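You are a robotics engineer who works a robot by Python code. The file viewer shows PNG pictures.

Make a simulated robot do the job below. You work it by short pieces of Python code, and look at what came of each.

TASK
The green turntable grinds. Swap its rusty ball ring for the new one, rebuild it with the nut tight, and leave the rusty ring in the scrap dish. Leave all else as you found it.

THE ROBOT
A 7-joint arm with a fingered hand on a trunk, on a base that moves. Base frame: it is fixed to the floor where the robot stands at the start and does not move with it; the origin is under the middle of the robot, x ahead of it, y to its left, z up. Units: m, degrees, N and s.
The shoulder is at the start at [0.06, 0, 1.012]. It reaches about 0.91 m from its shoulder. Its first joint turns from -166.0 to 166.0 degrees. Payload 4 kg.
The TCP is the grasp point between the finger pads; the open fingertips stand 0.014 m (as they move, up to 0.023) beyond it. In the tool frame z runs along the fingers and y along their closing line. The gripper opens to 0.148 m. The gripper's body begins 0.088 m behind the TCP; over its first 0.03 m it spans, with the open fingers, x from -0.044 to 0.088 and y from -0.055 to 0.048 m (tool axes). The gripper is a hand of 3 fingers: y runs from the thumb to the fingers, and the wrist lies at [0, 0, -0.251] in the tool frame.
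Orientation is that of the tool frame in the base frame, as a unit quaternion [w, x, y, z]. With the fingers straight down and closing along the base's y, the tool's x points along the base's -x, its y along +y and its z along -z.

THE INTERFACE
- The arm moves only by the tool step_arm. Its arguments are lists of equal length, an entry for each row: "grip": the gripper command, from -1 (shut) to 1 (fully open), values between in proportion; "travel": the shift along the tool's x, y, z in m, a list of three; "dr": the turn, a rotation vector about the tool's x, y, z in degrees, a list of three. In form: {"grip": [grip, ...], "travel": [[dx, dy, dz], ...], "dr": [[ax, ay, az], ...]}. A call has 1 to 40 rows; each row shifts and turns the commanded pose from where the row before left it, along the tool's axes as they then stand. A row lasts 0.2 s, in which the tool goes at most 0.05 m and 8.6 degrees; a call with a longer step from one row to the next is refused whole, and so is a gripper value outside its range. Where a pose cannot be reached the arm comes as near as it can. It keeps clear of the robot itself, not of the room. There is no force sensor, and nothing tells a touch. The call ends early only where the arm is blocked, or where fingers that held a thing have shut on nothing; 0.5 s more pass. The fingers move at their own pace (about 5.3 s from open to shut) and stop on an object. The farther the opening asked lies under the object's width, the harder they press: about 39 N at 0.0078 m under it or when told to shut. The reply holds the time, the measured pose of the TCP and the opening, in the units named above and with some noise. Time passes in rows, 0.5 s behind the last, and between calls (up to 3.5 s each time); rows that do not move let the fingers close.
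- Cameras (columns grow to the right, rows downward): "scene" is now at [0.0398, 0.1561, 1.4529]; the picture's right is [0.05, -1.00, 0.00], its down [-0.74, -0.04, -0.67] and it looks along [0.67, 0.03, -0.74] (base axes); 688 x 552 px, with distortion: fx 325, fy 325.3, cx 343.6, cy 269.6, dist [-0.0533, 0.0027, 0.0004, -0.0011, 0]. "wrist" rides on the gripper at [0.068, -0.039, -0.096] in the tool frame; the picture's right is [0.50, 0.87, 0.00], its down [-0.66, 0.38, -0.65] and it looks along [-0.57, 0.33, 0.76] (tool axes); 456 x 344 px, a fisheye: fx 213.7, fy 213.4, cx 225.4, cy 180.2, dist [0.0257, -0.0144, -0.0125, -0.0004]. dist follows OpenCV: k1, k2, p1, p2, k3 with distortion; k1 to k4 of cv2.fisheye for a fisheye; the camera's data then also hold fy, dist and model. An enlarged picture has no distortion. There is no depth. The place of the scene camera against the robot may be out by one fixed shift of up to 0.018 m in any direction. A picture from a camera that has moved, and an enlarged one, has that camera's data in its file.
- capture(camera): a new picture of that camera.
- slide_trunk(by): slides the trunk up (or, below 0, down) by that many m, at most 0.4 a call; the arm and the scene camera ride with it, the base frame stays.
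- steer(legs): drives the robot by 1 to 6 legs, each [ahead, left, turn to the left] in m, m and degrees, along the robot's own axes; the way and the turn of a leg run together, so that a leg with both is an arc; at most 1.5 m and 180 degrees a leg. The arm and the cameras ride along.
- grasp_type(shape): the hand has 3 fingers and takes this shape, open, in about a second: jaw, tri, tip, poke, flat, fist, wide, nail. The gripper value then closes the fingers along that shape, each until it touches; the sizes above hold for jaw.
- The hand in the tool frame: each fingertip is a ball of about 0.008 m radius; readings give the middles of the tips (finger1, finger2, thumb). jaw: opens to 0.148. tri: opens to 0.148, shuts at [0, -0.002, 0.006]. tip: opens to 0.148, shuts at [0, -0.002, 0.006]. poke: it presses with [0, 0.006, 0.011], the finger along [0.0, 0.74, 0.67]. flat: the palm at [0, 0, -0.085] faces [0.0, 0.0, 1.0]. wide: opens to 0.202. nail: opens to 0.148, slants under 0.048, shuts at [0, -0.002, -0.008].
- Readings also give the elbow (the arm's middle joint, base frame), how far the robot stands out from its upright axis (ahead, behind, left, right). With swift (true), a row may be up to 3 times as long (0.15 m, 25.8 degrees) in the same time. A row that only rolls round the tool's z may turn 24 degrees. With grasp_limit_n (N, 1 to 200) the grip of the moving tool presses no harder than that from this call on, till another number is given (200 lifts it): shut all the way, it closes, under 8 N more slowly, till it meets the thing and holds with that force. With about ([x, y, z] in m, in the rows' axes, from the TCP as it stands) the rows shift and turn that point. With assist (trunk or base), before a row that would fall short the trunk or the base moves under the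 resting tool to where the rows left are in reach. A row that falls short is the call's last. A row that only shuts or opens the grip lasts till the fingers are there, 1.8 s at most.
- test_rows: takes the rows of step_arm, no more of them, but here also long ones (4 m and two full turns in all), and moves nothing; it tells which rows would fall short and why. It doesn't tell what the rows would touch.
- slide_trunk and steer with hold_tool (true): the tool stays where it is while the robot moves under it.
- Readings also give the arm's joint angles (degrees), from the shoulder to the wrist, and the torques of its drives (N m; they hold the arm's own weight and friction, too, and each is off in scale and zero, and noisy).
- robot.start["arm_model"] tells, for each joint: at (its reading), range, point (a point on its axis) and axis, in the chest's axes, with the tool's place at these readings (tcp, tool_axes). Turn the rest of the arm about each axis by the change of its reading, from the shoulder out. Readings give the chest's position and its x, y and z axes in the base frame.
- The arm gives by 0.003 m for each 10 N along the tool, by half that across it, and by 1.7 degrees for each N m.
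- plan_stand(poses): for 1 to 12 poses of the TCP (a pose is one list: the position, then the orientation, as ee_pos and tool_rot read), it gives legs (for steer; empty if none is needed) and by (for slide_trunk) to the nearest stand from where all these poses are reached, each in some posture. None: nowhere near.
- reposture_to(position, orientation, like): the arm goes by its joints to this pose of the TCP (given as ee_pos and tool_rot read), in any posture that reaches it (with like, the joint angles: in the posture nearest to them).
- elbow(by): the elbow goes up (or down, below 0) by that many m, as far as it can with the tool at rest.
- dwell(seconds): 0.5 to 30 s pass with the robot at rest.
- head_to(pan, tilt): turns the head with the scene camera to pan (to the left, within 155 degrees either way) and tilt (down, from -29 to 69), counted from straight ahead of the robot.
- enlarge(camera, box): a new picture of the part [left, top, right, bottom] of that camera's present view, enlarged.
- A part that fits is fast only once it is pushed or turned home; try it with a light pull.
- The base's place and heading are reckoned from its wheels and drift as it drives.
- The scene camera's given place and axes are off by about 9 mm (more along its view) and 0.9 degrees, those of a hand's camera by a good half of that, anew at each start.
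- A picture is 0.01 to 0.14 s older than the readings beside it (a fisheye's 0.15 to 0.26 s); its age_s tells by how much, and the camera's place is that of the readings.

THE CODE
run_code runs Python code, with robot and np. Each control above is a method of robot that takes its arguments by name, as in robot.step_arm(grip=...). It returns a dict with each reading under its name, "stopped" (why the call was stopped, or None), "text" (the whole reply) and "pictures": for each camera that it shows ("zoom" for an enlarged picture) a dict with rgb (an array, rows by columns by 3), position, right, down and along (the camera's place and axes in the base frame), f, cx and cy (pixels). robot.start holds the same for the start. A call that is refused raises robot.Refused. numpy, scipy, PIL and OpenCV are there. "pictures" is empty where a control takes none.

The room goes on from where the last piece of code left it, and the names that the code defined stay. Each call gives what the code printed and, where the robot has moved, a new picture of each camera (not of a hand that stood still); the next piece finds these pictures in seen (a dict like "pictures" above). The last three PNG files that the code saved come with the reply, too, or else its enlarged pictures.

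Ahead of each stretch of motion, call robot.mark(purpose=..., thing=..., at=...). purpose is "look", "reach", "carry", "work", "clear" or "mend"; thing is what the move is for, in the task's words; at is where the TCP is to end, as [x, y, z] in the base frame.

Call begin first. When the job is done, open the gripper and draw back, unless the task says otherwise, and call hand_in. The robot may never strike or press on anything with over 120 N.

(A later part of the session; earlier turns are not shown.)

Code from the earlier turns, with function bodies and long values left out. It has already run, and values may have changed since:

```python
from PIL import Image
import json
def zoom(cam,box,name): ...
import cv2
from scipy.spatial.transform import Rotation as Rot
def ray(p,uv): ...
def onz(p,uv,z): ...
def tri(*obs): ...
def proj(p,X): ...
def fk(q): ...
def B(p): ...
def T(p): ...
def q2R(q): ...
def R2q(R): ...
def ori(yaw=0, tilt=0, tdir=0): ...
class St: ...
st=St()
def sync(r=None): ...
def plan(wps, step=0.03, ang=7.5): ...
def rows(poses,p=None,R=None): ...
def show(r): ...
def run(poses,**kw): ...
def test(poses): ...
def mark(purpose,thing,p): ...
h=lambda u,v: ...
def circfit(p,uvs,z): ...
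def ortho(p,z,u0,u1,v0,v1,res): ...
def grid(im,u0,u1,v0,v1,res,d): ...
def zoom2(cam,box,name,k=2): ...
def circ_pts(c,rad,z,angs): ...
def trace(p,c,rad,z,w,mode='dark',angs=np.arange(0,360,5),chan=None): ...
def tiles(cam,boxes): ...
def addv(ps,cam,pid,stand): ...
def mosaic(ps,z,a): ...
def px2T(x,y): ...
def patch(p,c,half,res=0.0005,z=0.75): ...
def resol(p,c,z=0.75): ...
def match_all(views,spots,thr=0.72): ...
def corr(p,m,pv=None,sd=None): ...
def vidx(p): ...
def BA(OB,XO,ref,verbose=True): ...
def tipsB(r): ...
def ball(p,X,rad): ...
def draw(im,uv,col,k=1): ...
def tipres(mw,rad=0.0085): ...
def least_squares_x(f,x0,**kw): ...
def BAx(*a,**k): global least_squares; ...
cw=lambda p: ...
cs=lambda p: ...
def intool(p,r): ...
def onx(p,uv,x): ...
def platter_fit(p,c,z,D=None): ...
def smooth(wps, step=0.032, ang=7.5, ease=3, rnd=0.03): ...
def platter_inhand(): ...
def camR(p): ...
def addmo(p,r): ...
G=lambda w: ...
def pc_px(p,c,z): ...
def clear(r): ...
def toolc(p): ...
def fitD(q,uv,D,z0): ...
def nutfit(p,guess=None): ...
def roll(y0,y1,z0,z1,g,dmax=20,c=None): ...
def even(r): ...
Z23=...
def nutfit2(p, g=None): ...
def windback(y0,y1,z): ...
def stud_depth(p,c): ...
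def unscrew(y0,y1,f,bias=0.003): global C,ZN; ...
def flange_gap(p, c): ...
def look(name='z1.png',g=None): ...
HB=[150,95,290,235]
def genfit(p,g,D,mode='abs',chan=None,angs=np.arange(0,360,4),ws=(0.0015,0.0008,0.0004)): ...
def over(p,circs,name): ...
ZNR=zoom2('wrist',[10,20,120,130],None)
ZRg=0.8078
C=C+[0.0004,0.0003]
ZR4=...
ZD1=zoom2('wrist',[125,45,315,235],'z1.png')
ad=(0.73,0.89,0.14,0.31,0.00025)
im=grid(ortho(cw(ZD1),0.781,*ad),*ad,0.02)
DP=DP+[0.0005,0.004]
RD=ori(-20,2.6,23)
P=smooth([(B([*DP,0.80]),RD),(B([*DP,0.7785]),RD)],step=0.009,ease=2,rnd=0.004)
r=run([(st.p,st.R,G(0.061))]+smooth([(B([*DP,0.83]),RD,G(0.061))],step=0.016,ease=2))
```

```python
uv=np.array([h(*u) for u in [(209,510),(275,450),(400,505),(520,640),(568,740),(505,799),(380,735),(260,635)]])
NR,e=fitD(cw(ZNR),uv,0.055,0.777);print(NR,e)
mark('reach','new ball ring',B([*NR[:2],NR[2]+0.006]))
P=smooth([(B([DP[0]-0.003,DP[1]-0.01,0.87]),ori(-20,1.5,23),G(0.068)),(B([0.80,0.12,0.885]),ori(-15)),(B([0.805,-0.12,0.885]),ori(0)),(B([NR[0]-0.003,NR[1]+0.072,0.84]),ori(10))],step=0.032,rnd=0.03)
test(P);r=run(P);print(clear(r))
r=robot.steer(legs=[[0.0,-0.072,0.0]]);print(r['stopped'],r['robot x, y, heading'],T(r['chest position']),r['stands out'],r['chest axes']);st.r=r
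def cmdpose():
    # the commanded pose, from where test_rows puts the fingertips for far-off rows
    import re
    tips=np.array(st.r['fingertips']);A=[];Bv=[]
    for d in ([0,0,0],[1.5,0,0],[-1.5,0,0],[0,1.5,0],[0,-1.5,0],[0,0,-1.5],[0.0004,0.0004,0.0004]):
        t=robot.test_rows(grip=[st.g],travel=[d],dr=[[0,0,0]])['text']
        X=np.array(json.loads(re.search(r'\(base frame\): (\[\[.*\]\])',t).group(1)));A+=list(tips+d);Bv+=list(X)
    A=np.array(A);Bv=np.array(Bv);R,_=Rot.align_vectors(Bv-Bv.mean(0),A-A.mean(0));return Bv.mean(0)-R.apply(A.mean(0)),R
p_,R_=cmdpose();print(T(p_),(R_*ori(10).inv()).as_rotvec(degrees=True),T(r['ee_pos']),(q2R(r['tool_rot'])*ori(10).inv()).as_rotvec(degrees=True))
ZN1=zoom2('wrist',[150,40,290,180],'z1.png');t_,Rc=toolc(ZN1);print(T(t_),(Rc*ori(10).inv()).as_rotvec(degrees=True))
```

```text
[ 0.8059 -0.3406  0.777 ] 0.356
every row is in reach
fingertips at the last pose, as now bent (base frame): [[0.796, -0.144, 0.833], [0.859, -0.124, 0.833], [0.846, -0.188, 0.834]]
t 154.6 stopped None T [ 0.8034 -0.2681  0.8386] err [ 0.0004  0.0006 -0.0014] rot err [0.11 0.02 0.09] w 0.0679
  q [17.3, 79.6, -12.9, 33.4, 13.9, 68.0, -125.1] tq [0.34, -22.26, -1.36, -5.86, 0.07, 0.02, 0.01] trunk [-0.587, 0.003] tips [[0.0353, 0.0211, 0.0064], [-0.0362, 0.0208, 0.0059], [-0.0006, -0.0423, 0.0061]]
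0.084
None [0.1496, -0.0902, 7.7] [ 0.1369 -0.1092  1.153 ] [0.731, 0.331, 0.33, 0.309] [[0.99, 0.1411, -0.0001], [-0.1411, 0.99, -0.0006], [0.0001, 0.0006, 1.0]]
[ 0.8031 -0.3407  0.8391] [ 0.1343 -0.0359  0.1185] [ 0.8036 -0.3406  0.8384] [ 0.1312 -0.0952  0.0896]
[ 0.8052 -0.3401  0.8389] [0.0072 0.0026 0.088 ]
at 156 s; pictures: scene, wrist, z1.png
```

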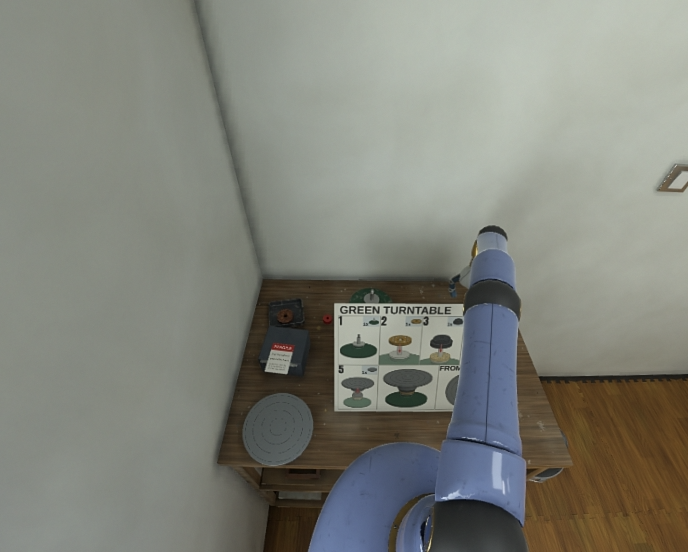

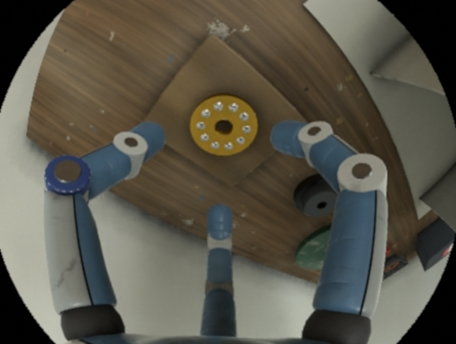

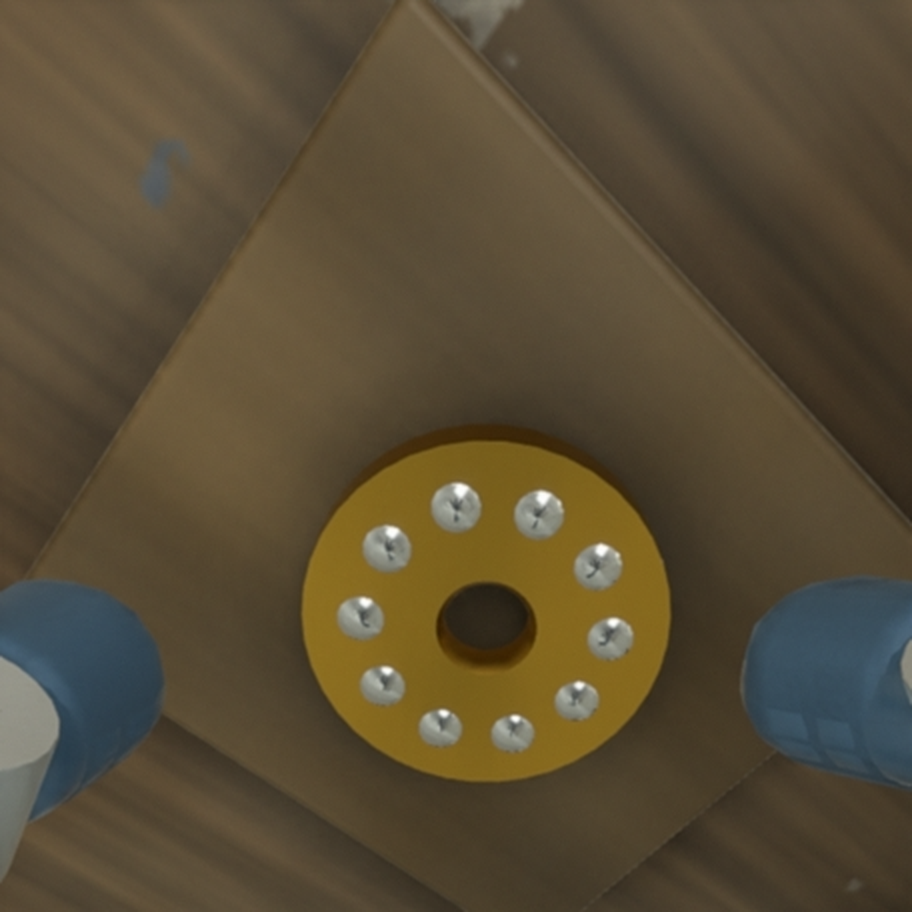

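```python
st.p,st.R=p_,R_
def ringfit(p,g): return genfit(p,np.array(g,float),0.055,'fall',chan=[1,0.3,-1.3],ws=(0.002,0.001,0.0005))
c0,e=fitD(cw(ZN1),np.array([h(*u) for u in [(302,610),(670,610),(487,441),(485,782)]]),0.055,0.777)
f=ringfit(ZN1,c0-T(t_));print(f)
print('bottom',[(z,circfit(cw(ZN1),[h(487,424),h(390,451),h(590,455)],z)) for z in (f[0][2]-0.007,f[0][2]-0.009)])
NRc=T(st.p)+f[1];print(NRc)
P=smooth([(B([*NRc[:2],NRc[2]+0.03]),ori(10)),(B([*NRc[:2],NRc[2]+0.010]),ori(10))],step=0.015,ease=2,rnd=0.01)
test(P+[(B([*NRc[:2],NRc[2]+0.002]),ori(10),st.g)]);r=run(P);print(clear(r))
ZN2=zoom2('wrist',HB,'z1.png');f=ringfit(ZN2,[0,0,-0.01]);print(f)
```

```text
(array([ 0.8059, -0.3346,  0.774 ]), array([ 0.0007,  0.0055, -0.0649]), 0.032)
bottom [(np.float64(0.767049832539011), (array([ 0.8057, -0.3344]), np.float64(0.0547), 0.0)), (np.float64(0.765049832539011), (array([ 0.8065, -0.3338]), np.float64(0.0554), 0.0))]
[ 0.8038 -0.3351  0.7743]
every row is in reach
fingertips at the last pose, as now bent (base frame): [[0.803, -0.21, 0.77], [0.871, -0.187, 0.77], [0.856, -0.258, 0.77]]
t 157.3 stopped None T [ 0.8043 -0.3344  0.7849] err [0.0004 0.0008 0.0006] rot err [0.11 0.02 0.09] w 0.0681
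  q [17.6, 87.8, -12.4, 26.0, 13.5, 66.9, -123.6] tq [0.47, -20.73, -0.94, -5.19, 0.16, 0.03, 0.01] trunk [-0.588, 0.002] tips [[0.0371, 0.0217, 0.0064], [-0.0362, 0.0208, 0.0059], [-0.0006, -0.0423, 0.0061]]
0.036
(array([ 0.8044, -0.3366,  0.7716]), array([-0.0004, -0.0011, -0.0129]), 0.025)
at 157 s; pictures: scene, wrist, z1.png
```

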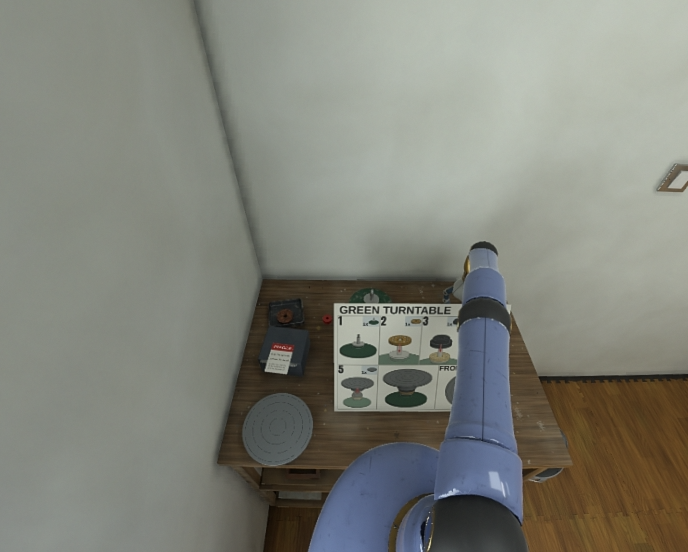

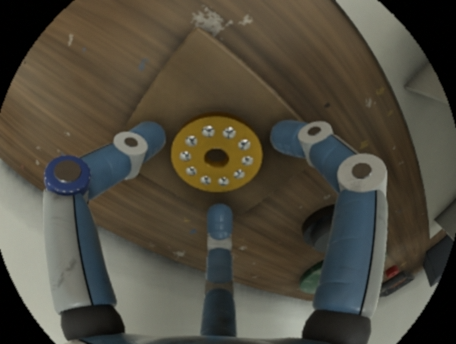

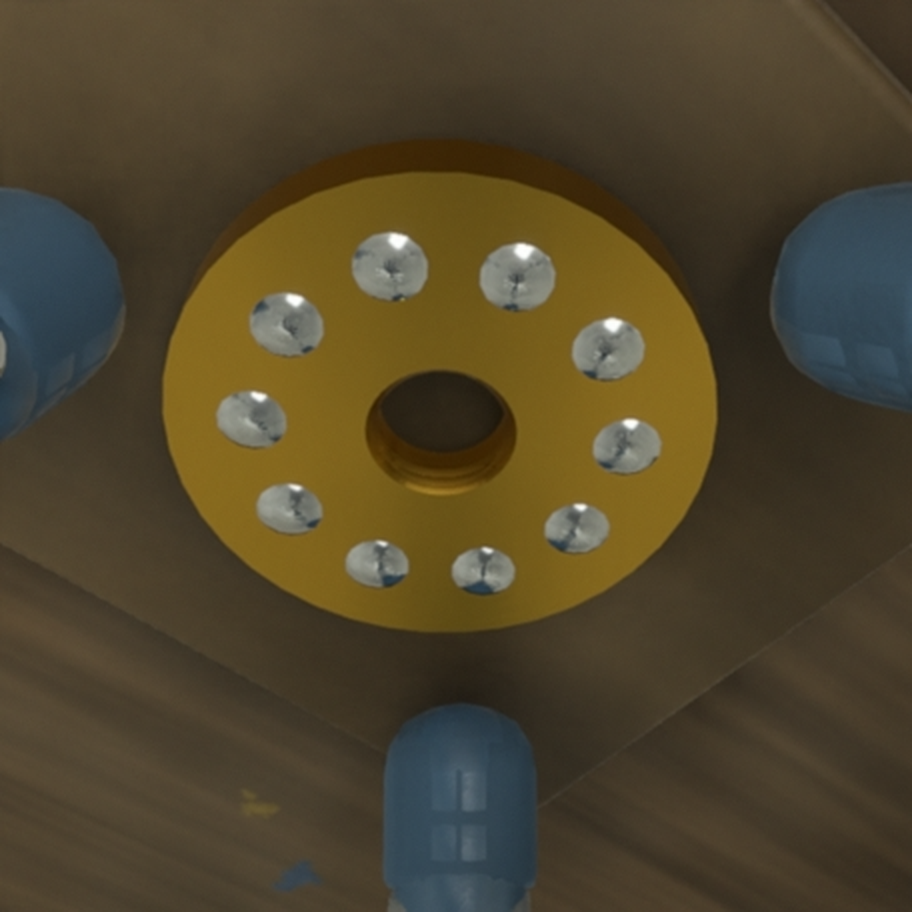

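```python
g_=T(st.p)+[f[1][0]-0.0003,f[1][1],-0.009]
r=run(plan([(B(g_),None,G(0.064),0.003)]));print(clear(r))
z=zoom2('wrist',HB,None);f=ringfit(z,[0,0,-0.005]);print(f)
r=run([(st.p,st.R,G(0.047))],grasp_limit_n=6)
ZN3=zoom2('wrist',HB,'z1.png');f=ringfit(ZN3,[0,0,-0.005]);print(f)
mark('carry','new ball ring',B([*C,0.81]))
if even(r) and r['grip_width']>0.049:
    r=run(plan([(B(g_+[0,0,0.014]),None,None,0.005)]))
    ZN4=zoom2('wrist',HB,'z2.png');f=ringfit(ZN4,[0,0,-0.005]);print(f)
```

```text
t 158.5 stopped None T [ 0.8046 -0.3381  0.7856] err [ 0.0018 -0.0017  0.0103] rot err [ 0.04 -0.23 -0.04] w 0.0623
  q [17.9, 88.5, -12.3, 24.9, 13.5, 67.0, -123.6] tq [0.23, -9.41, -0.59, 0.26, 0.03, 0.05, 0.0] trunk [-0.588, 0.002] tips [[0.0309, 0.0184, 0.0051], [-0.032, 0.0195, 0.0052], [0.0006, -0.039, 0.0054]]
0.033
(array([ 0.8066, -0.3367,  0.7752]), array([ 0.0014,  0.0011, -0.0087]), 0.025)
t 160.4 stopped None T [ 0.8037 -0.3366  0.7827] err [ 0.0007 -0.0003  0.0074] rot err [ 0.04 -0.23 -0.04] w 0.0535
  q [17.9, 88.5, -12.4, 24.9, 13.4, 67.1, -123.6] tq [-0.15, -10.83, -0.63, -0.67, 0.21, -0.1, 0.02] trunk [-0.588, 0.002] tips [[0.0299, 0.0174, 0.0032], [-0.0285, 0.0161, 0.0043], [0.0001, -0.0298, 0.0049]]
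(array([ 0.8037, -0.3342,  0.7782]), array([-0.0004,  0.0021, -0.0052]), 0.26)
t 161.5 stopped None T [ 0.8048 -0.3362  0.7894] err [0.0017 0.0002 0.0001] rot err [0.11 0.02 0.09] w 0.0463
  q [17.7, 86.6, -12.2, 27.5, 13.4, 66.5, -123.9] tq [0.43, -21.16, -0.97, -5.42, 0.06, 0.04, 0.01] trunk [-0.588, 0.002] tips [[0.0248, 0.0147, 0.0035], [-0.0253, 0.0139, 0.0039], [-0.0003, -0.0249, 0.0043]]
(array([ 0.8059, -0.3359,  0.7816]), array([ 0.001 ,  0.0006, -0.0069]), 0.26)
at 161 s; pictures: scene, wrist, z1.png, z2.png
```

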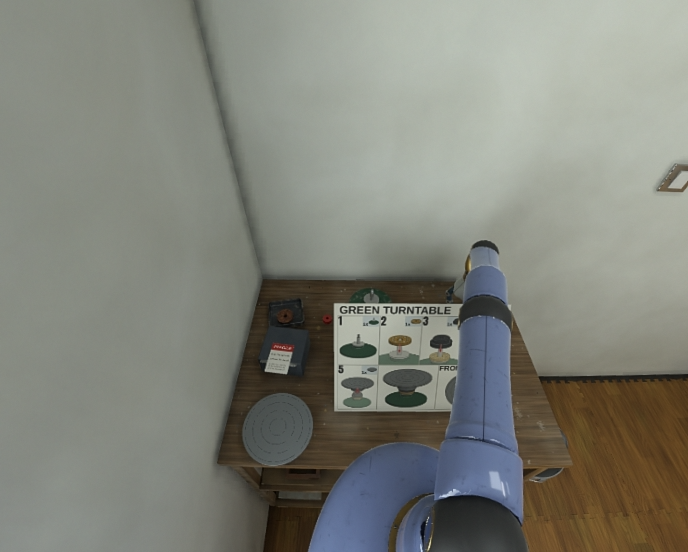

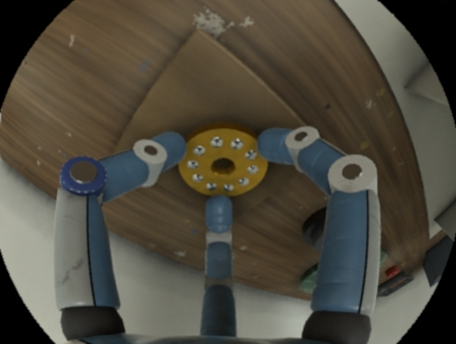

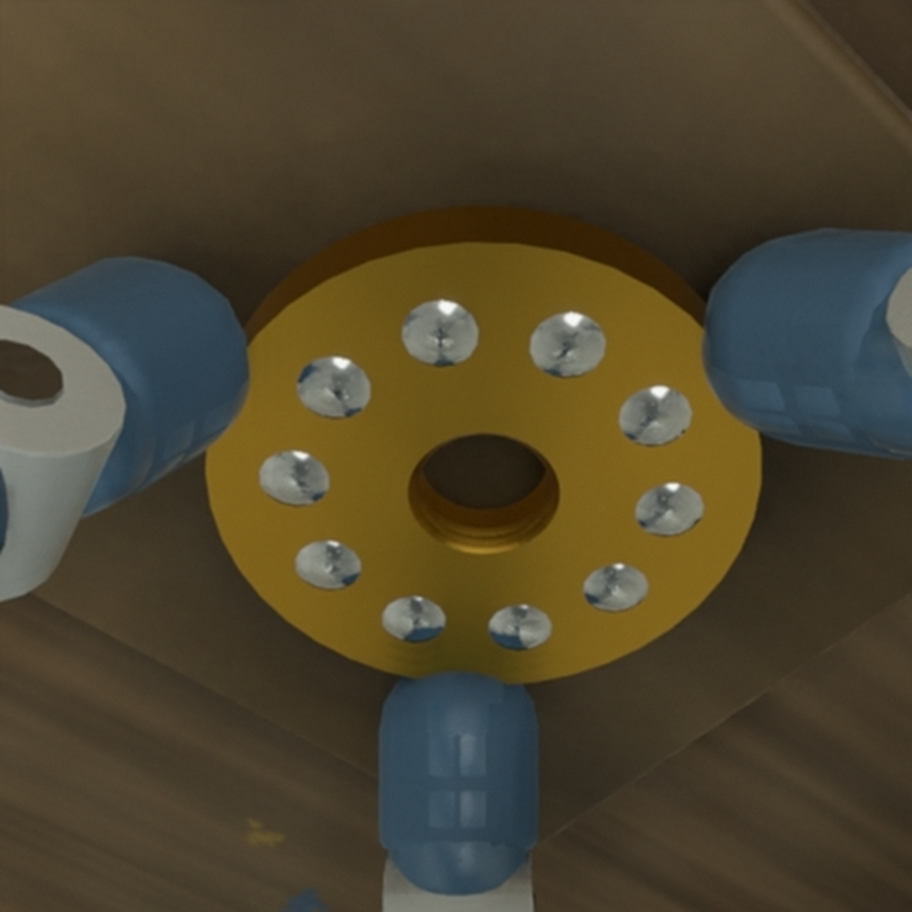

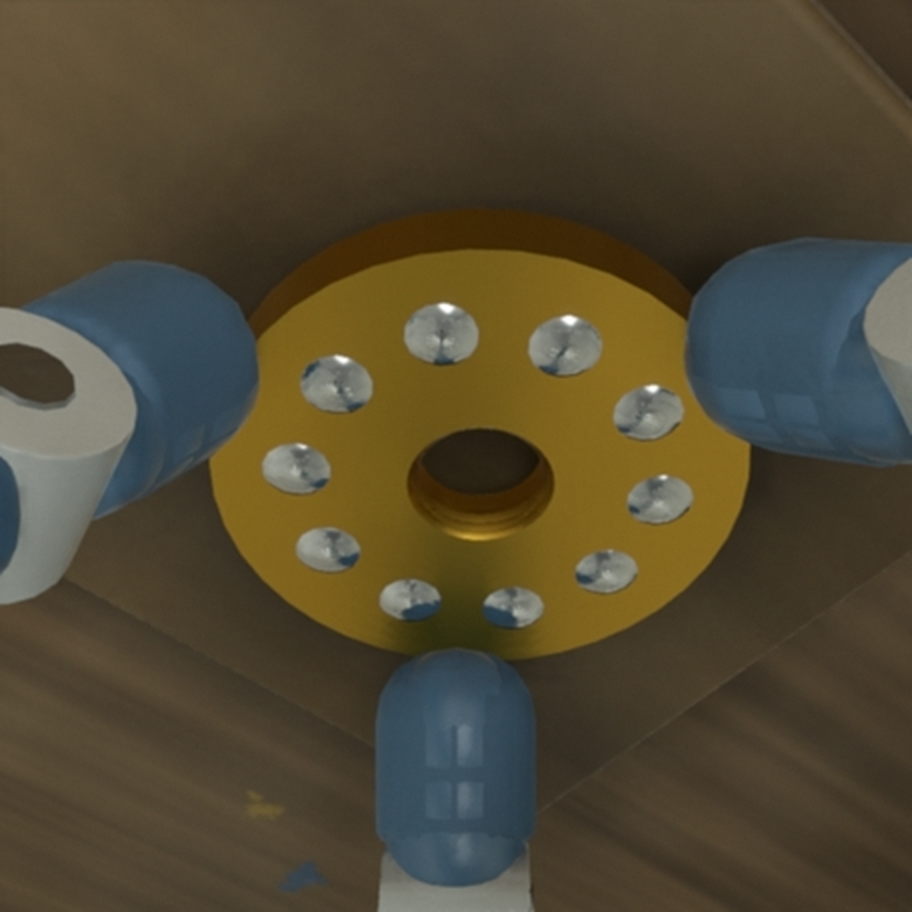

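```python
def settle():
    r=robot.dwell(seconds=0.5);st.r=r;show(r);return r
r=settle()
ZN5=zoom2('wrist',HB,'z1.png')
def ringfit(p,g): return genfit(p,np.array(g,float),0.054,'fall',chan=[1,0.3,-1.3],ws=(0.003,0.002,0.001,0.0005))
print(ringfit(ZN5,[0,0.002,-0.012]),ringfit(z,[0,0,-0.007]))
Image.fromarray(z['rgb']).resize((912,912)).save('z2.png')
ZN6=zoom2('wrist',[95,10,345,250],'z3.png')
```

```text
t 162.0 stopped None T [ 0.8047 -0.3363  0.7894] err [0.0017 0.0001 0.0001] rot err [0.1  0.13 0.09] w 0.0463
  q [17.7, 86.6, -12.2, 27.4, 13.4, 66.6, -123.9] tq [0.23, -21.42, -0.92, -5.97, 0.11, -0.05, 0.0] trunk [-0.588, 0.002] tips [[0.0262, 0.0153, 0.0061], [-0.0267, 0.0157, 0.0065], [-0.0002, -0.0315, 0.0057]]
(array([ 0.8051, -0.3347,  0.775 ]), array([ 0.0002,  0.0018, -0.0135]), 0.061) (array([ 0.8055, -0.3376,  0.7771]), array([ 0.0003,  0.0003, -0.0069]), 0.025)
at 162 s; pictures: scene, wrist, z1.png, z2.png, z3.png
```

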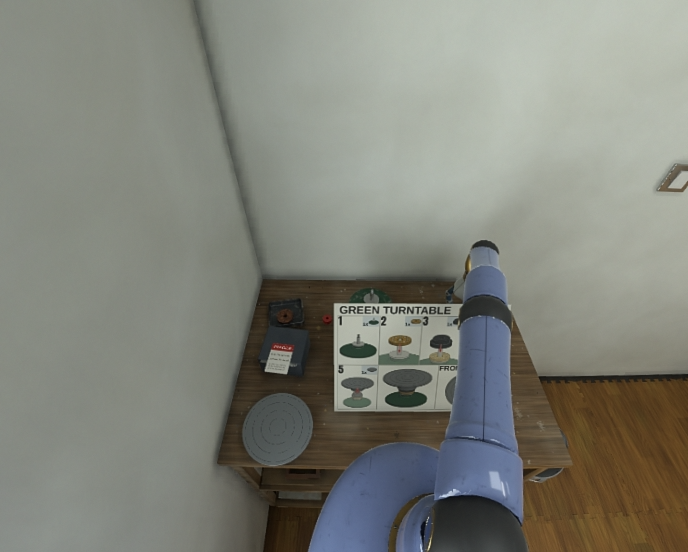

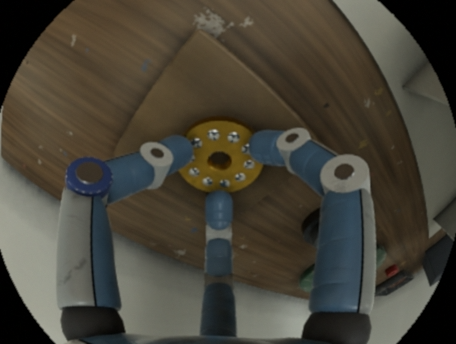

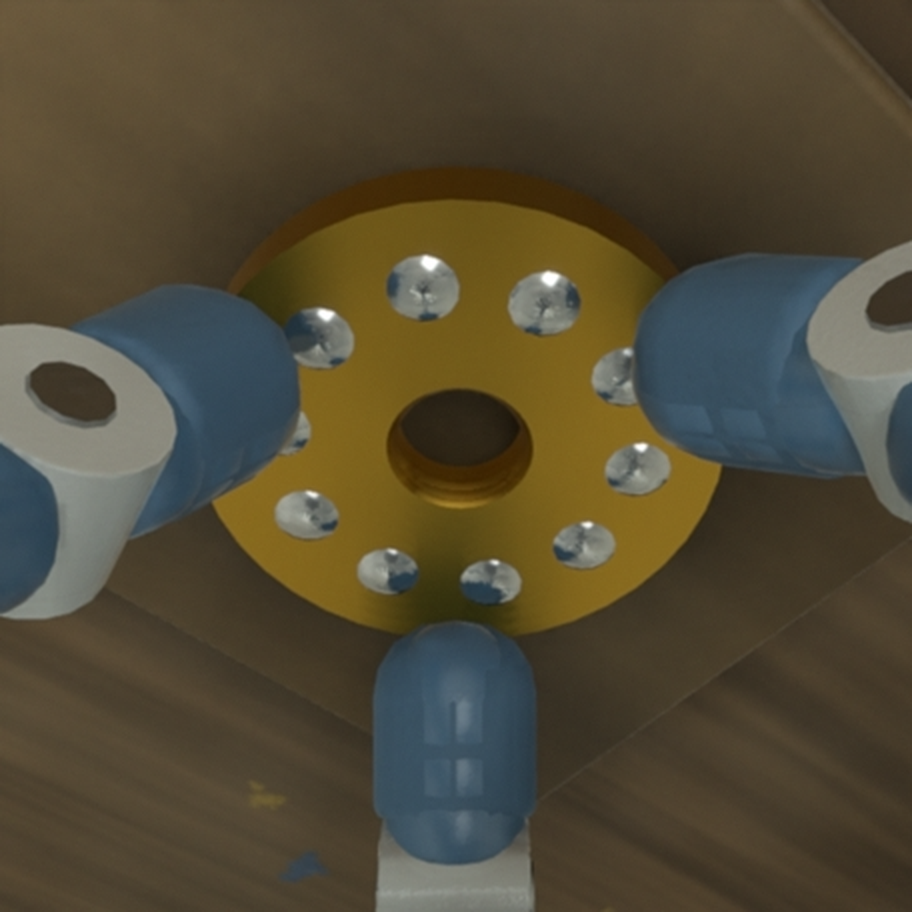

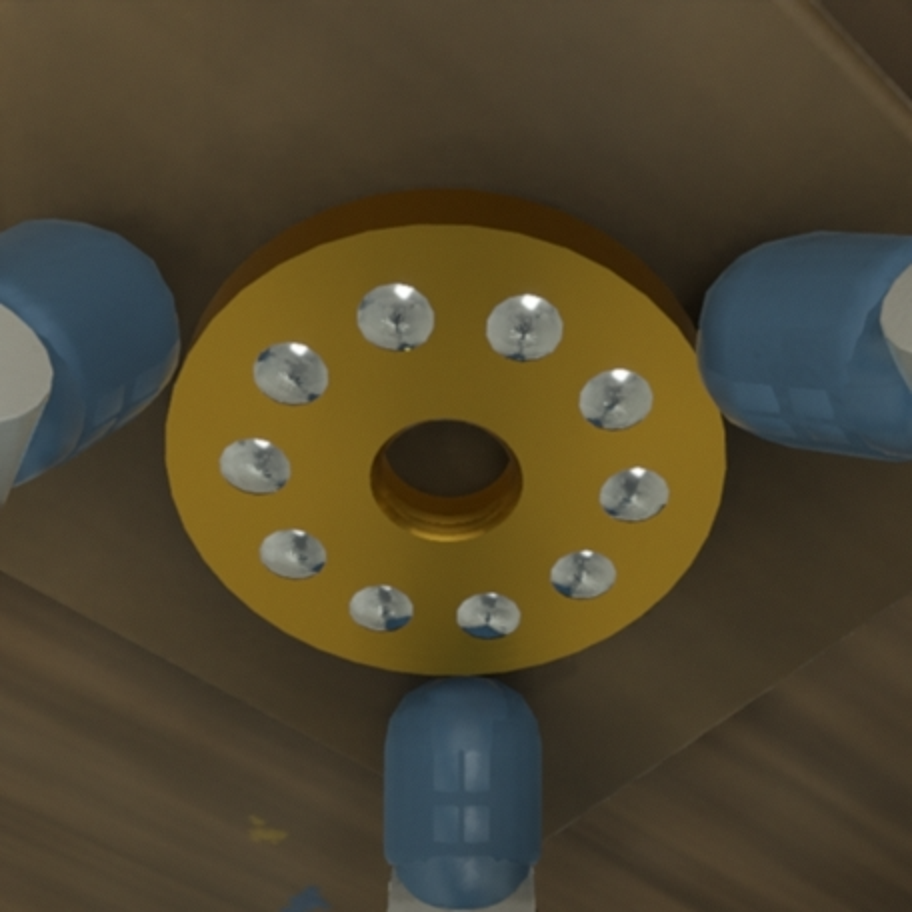

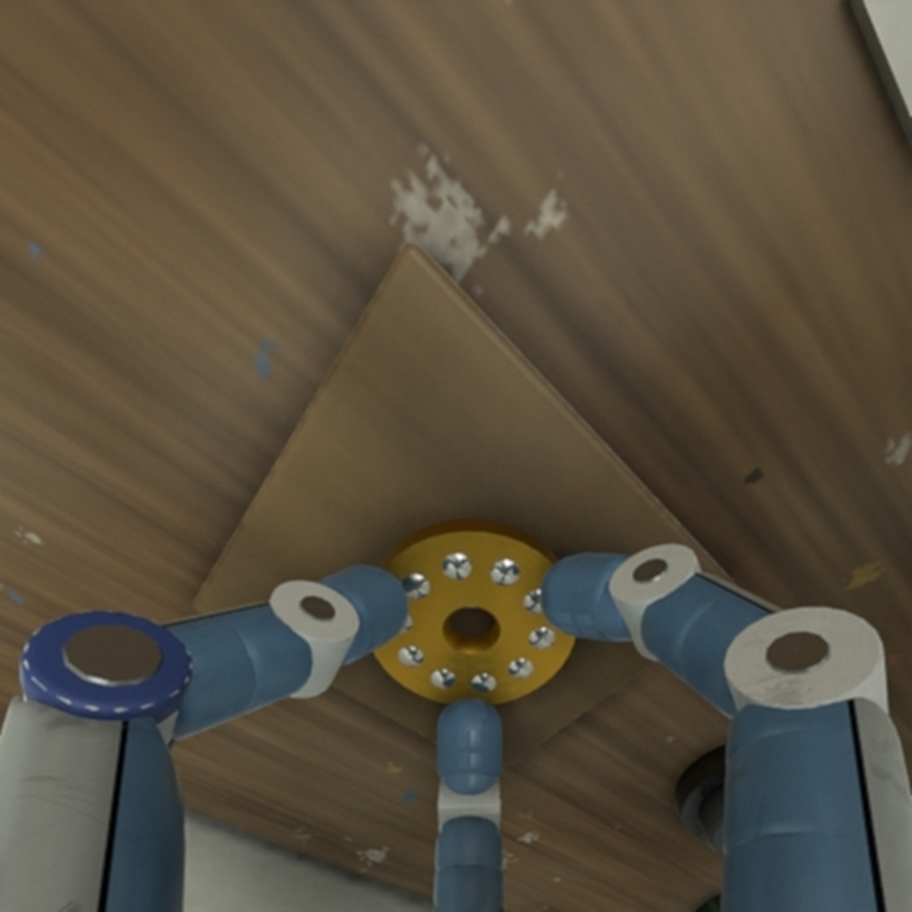

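```python
g_=T(st.p)+[0.0002,0.0018,0.006]
mark('mend','new ball ring',B(g_-[0,0,0.02]))
r=run([(B(g_),st.R,st.g)])
r=robot.grasp_type(shape='nail');st.r=r;st.g=1.0;show(r)
G=lambda w: float(2*w/0.148-1)
p_,R_=cmdpose();print(T(p_),T(st.p))
r=run([(st.p,st.R,G(0.066)),(st.p,st.R,G(0.066)-0.0001)])
ZN7=zoom2('wrist',[120,75,320,255],'z1.png')
```

```text
t 162.6 stopped None T [ 0.8048 -0.3345  0.7947] err [ 0.0016  0.0001 -0.0006] rot err [0.1  0.13 0.09] w 0.0462
  q [17.2, 85.0, -12.1, 29.9, 13.3, 65.8, -123.9] tq [0.31, -21.66, -1.07, -6.11, 0.13, 0.12, -0.01] trunk [-0.588, 0.002] tips [[0.0281, 0.0167, 0.0065], [-0.0287, 0.016, 0.0059], [0.0, -0.0326, 0.0066]]
t 163.5 stopped None T [ 0.805  -0.3347  0.7947] err [ 0.0018 -0.     -0.0006] rot err [0.1  0.13 0.09] w 0.1371
  q [17.2, 85.1, -12.1, 29.8, 13.3, 65.9, -123.9] tq [0.24, -22.27, -1.07, -5.88, 0.14, 0.04, -0.01] trunk [-0.588, 0.002] tips [[0.0684, 0.0386, 0.0069], [-0.0678, 0.0392, 0.0068], [-0.0001, -0.079, 0.0072]]
[ 0.8039 -0.3338  0.7957] [ 0.8032 -0.3344  0.7953]
t 166.1 stopped None T [ 0.805  -0.3347  0.7947] err [ 0.0018 -0.     -0.0006] rot err [0.1  0.13 0.09] w 0.066
  q [17.2, 85.1, -12.1, 29.8, 13.3, 65.9, -123.9] tq [0.16, -22.03, -1.03, -5.85, 0.14, 0.05, -0.01] trunk [-0.588, 0.002] tips [[0.0355, 0.0221, 0.0022], [-0.0356, 0.0192, 0.002], [-0.0001, -0.0407, 0.0027]]
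at 166 s; pictures: scene, wrist, z1.png
```

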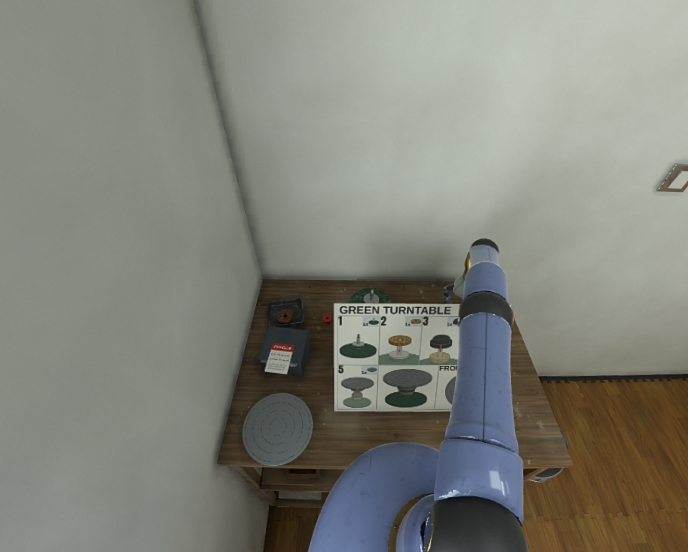

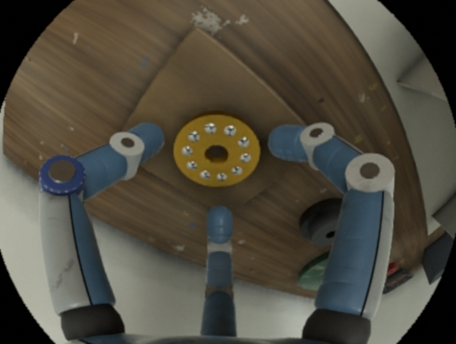

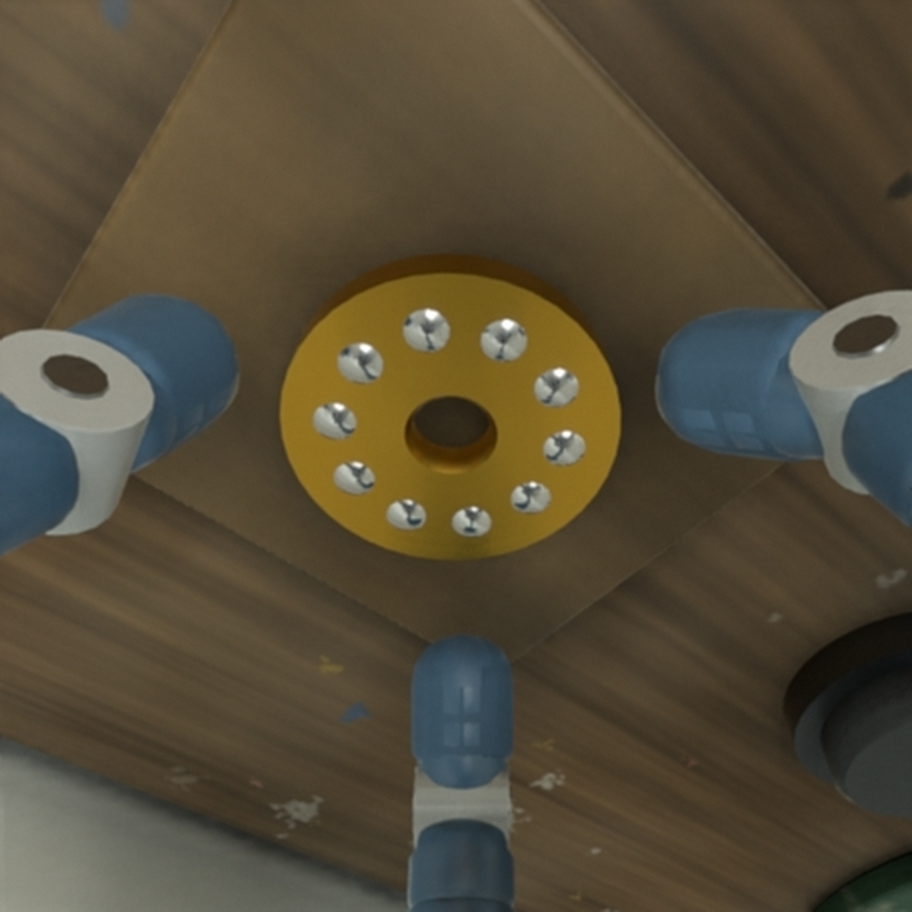

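```python
WT_=lambda p:(lambda t,R:intool(cw(p),{'ee_pos':t,'tool_rot':R2q(R)}))(*toolc(p))
for nm,p,uv,tip in (('nail66',ZN7,h(76,377),(-0.0407,0.0025)),('wide52',ZR4,h(214,614),(-0.0335,0.0055)),('wide28',Z23,h(45,483),(-0.0201,0.0047))):
    j=onx(WT_(p),uv,0.0105);print(nm,j,np.degrees(np.arctan2(tip[0]-j[1],tip[1]-j[2])),np.hypot(tip[0]-j[1],tip[1]-j[2]))
z=zoom2('wrist',HB,None);f=ringfit(z,[0,0,-0.019]);print(f)
zz=zoom2('wrist',[180,170,260,250],'z1.png');zz=zoom2('wrist',[255,105,335,185],'z2.png')
zz=zoom2('scene',[430,255,500,310],'z3.png',1)
```

```text
nail66 [ 0.0105 -0.0476 -0.0198] 17.12537399805482 0.02335933096367168
wide52 [ 0.0105 -0.0406 -0.0183] 16.641363677224245 0.02488871228088292
wide28 [ 0.0105 -0.0294 -0.0175] 22.79617669827901 0.0240963527089543
(array([ 0.805 , -0.3348,  0.7768]), array([ 0.0003, -0.0006, -0.0186]), 0.031)
at 166 s; pictures: z1.png, z2.png, z3.png
```

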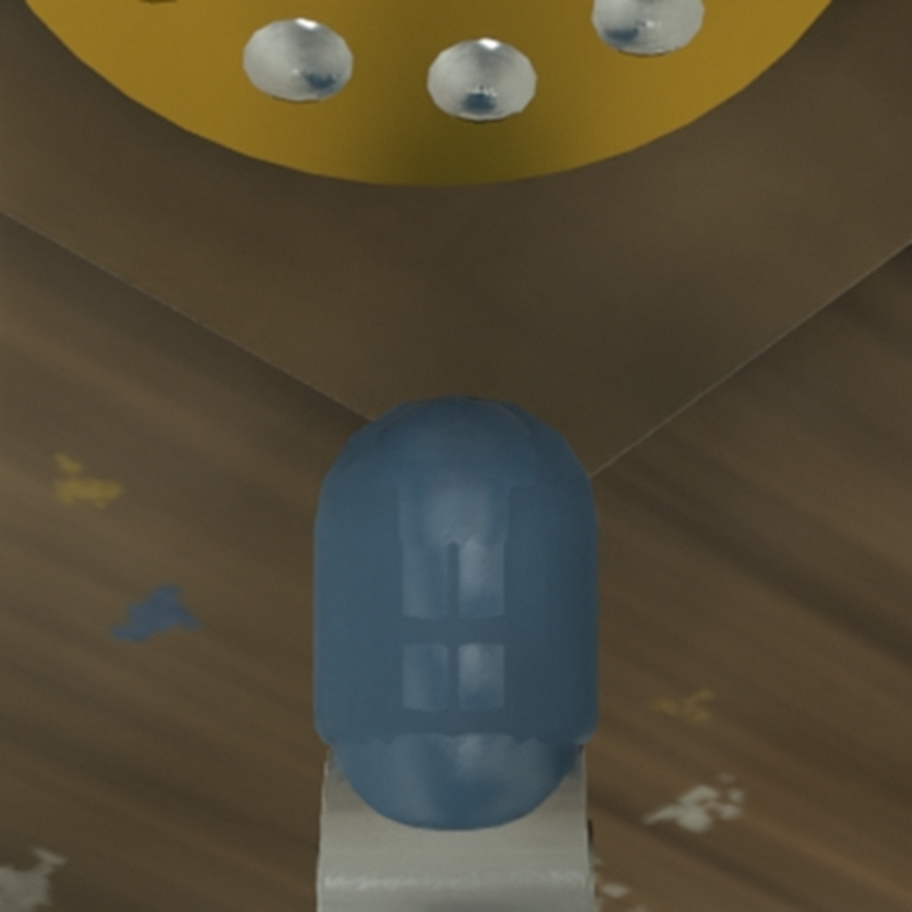

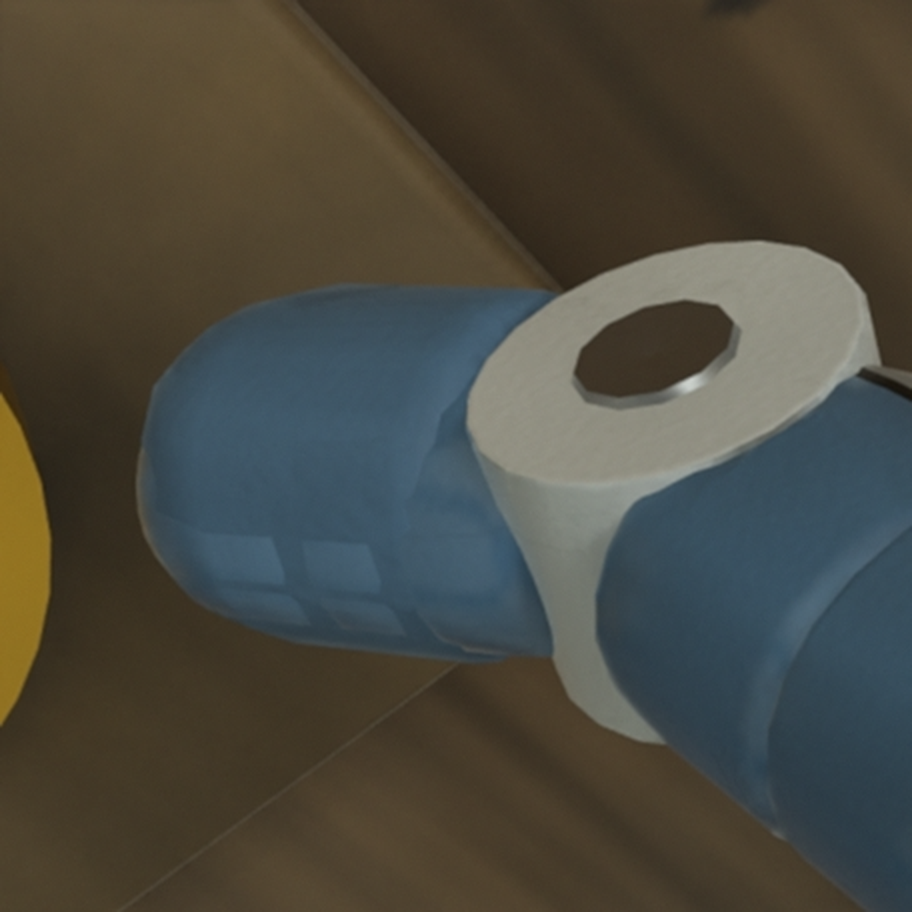

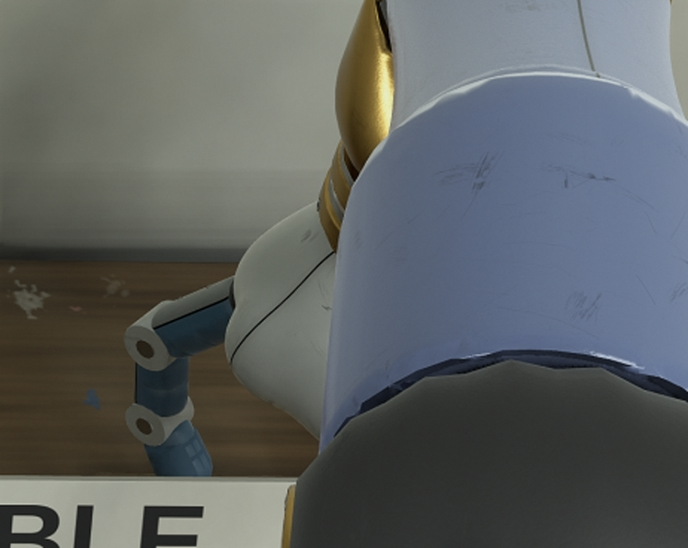

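```python
g_=T(st.p)+[f[1][0],f[1][1],0];z0=g_[2]
P=[(B([*g_[:2],z0-d]),st.R,G(0.061)) for d in (0.005,0.010,0.014,0.0165,0.018)]
test(P+[(B([*g_[:2],z0-0.026]),st.R,st.g)])
r=run(P,grasp_limit_n=5);print(clear(r))
z=zoom2('wrist',HB,'z1.png');f=ringfit(z,[0,0,-0.002]);print(f)
```

```text
every row is in reach
fingertips at the last pose, as now bent (base frame): [[0.803, -0.209, 0.767], [0.87, -0.188, 0.767], [0.856, -0.257, 0.766]]
t 167.4 stopped None T [ 0.805  -0.3342  0.7789] err [0.0014 0.001  0.0016] rot err [0.   0.   0.09] w 0.0601
  q [17.8, 88.8, -12.0, 25.0, 13.1, 66.7, -123.4] tq [0.06, -20.35, -1.07, -4.95, 0.15, 0.1, 0.02] trunk [-0.588, 0.002] tips [[0.0328, 0.0194, -0.0015], [-0.0329, 0.019, -0.0012], [-0.0006, -0.0381, -0.0007]]
0.032
(array([ 0.8056, -0.3356,  0.7762]), array([ 0.0003,  0.0002, -0.0023]), 0.03)
at 167 s; pictures: scene, wrist, z1.png
```

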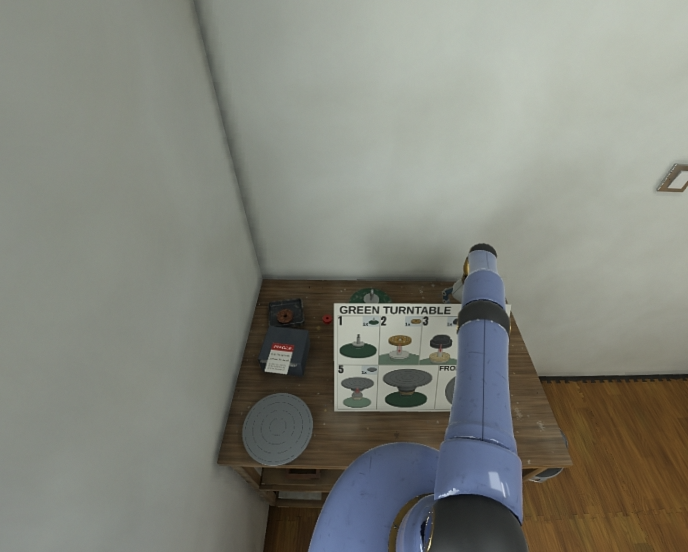

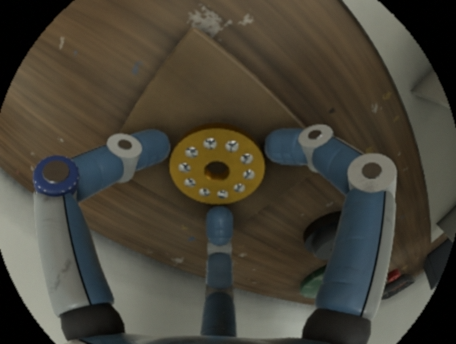

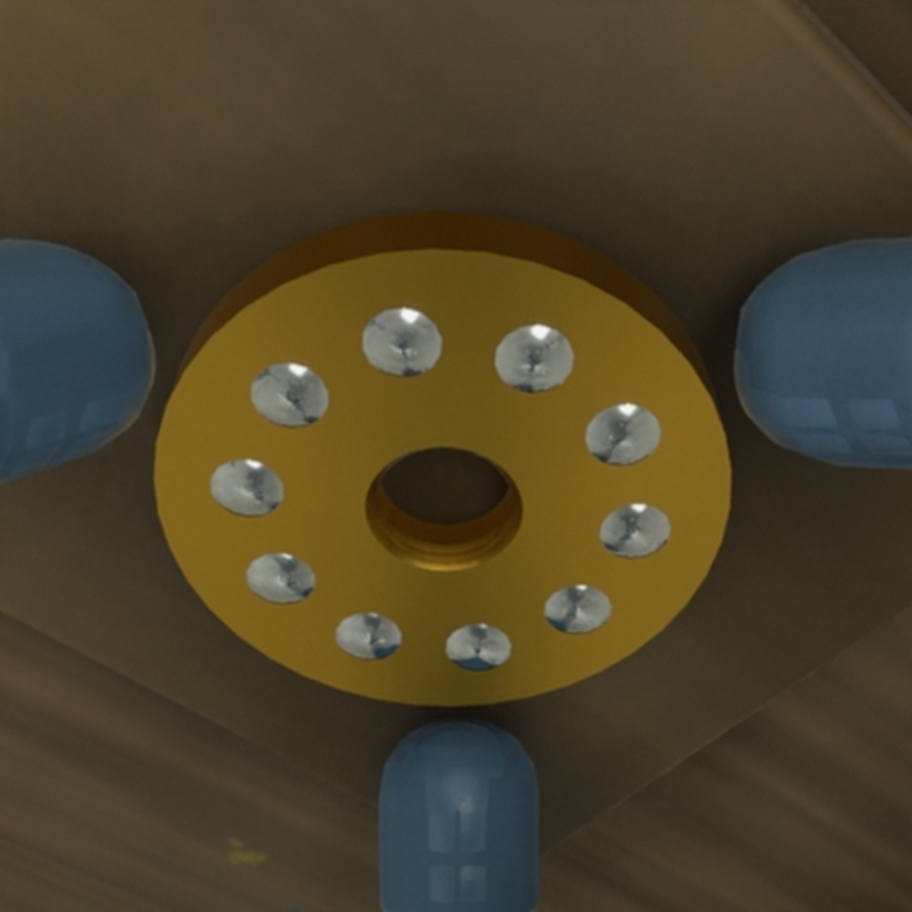

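```python
r=run([(B([*g_[:2],z0-d]),st.R,-1) for d in (0.0195,0.021,0.0225)]+[(B([*g_[:2],z0-0.0225]),st.R,-1)],grasp_limit_n=5);print(clear(r))
z=zoom2('wrist',HB,'z1.png');f=ringfit(z,[0,0,0.002]);print(f)
```

```text
t 168.6 stopped None T [ 0.8047 -0.3359  0.7741] err [ 0.0013 -0.0008  0.0013] rot err [-0.08 -0.24  0.09] w 0.0474
  q [18.0, 90.0, -12.0, 23.1, 13.0, 67.3, -123.2] tq [-0.15, -19.47, -0.36, -4.3, 0.34, 0.16, -0.04] trunk [-0.588, 0.002] tips [[0.026, 0.0158, -0.0081], [-0.0264, 0.015, -0.0084], [0.0002, -0.0336, -0.0045]]
0.027
(array([ 0.8057, -0.3359,  0.7767]), array([0.0007, 0.0005, 0.0024]), 0.031)
at 169 s; pictures: scene, wrist, z1.png
```

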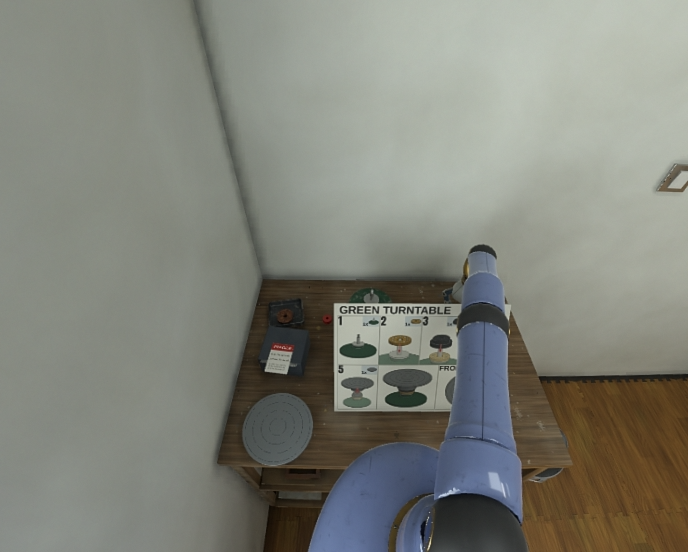

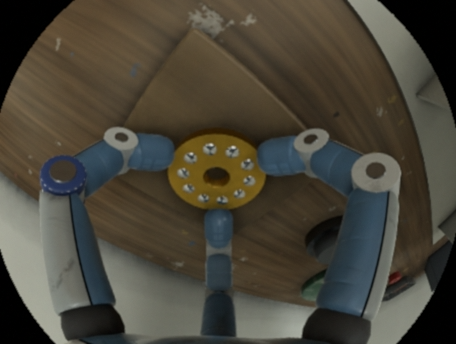

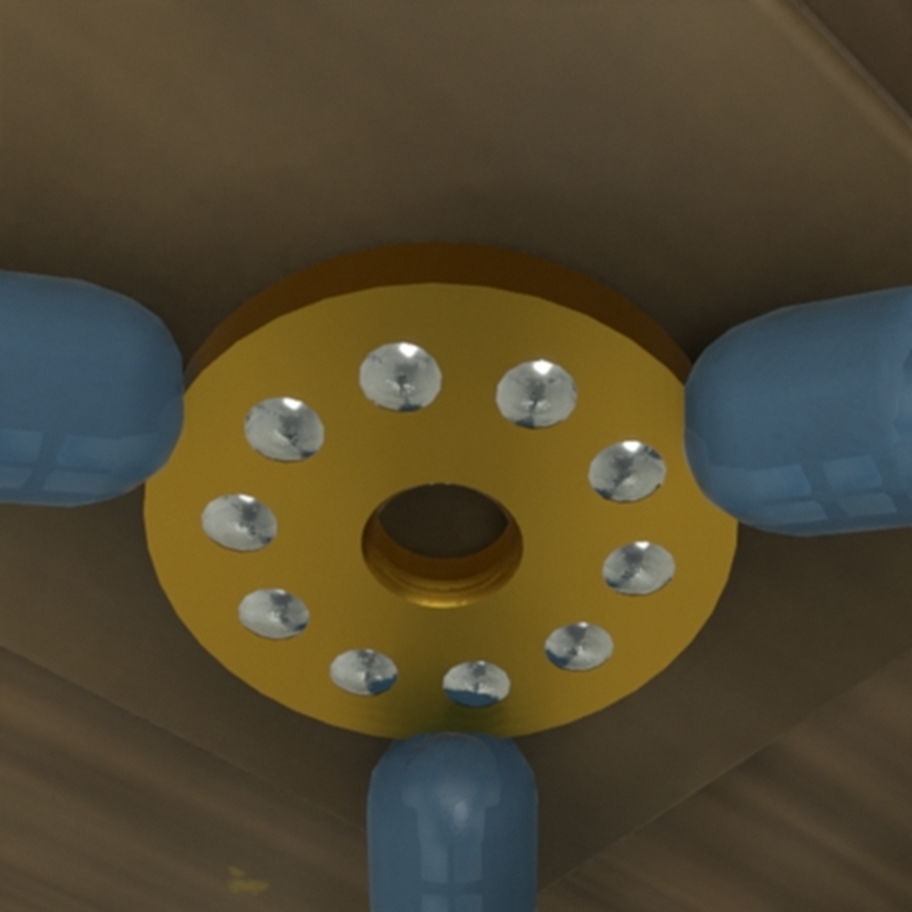

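```python
r=run([(B([*g_[:2],z0-d]),st.R,-1) for d in (0.0235,0.0235,0.019,0.015,0.013,0.013)])
z=zoom2('wrist',HB,'z1.png');f=ringfit(z,[0,0,-0.001]);print(f)
```

```text
t 170.0 stopped None T [ 0.805  -0.3351  0.7829] err [0.0015 0.0001 0.0006] rot err [ 0.13 -0.1   0.09] w 0.0466
  q [17.7, 87.7, -11.8, 26.6, 13.0, 66.3, -123.6] tq [0.33, -22.33, -0.95, -6.27, 0.12, 0.14, 0.0] trunk [-0.588, 0.002] tips [[0.026, 0.0158, -0.0081], [-0.0247, 0.0143, -0.0078], [-0.0003, -0.0318, -0.0061]]
(array([ 0.8051, -0.3344,  0.7831]), array([0.0003, 0.0002, 0.0007]), 0.201)
at 170 s; pictures: scene, wrist, z1.png
```

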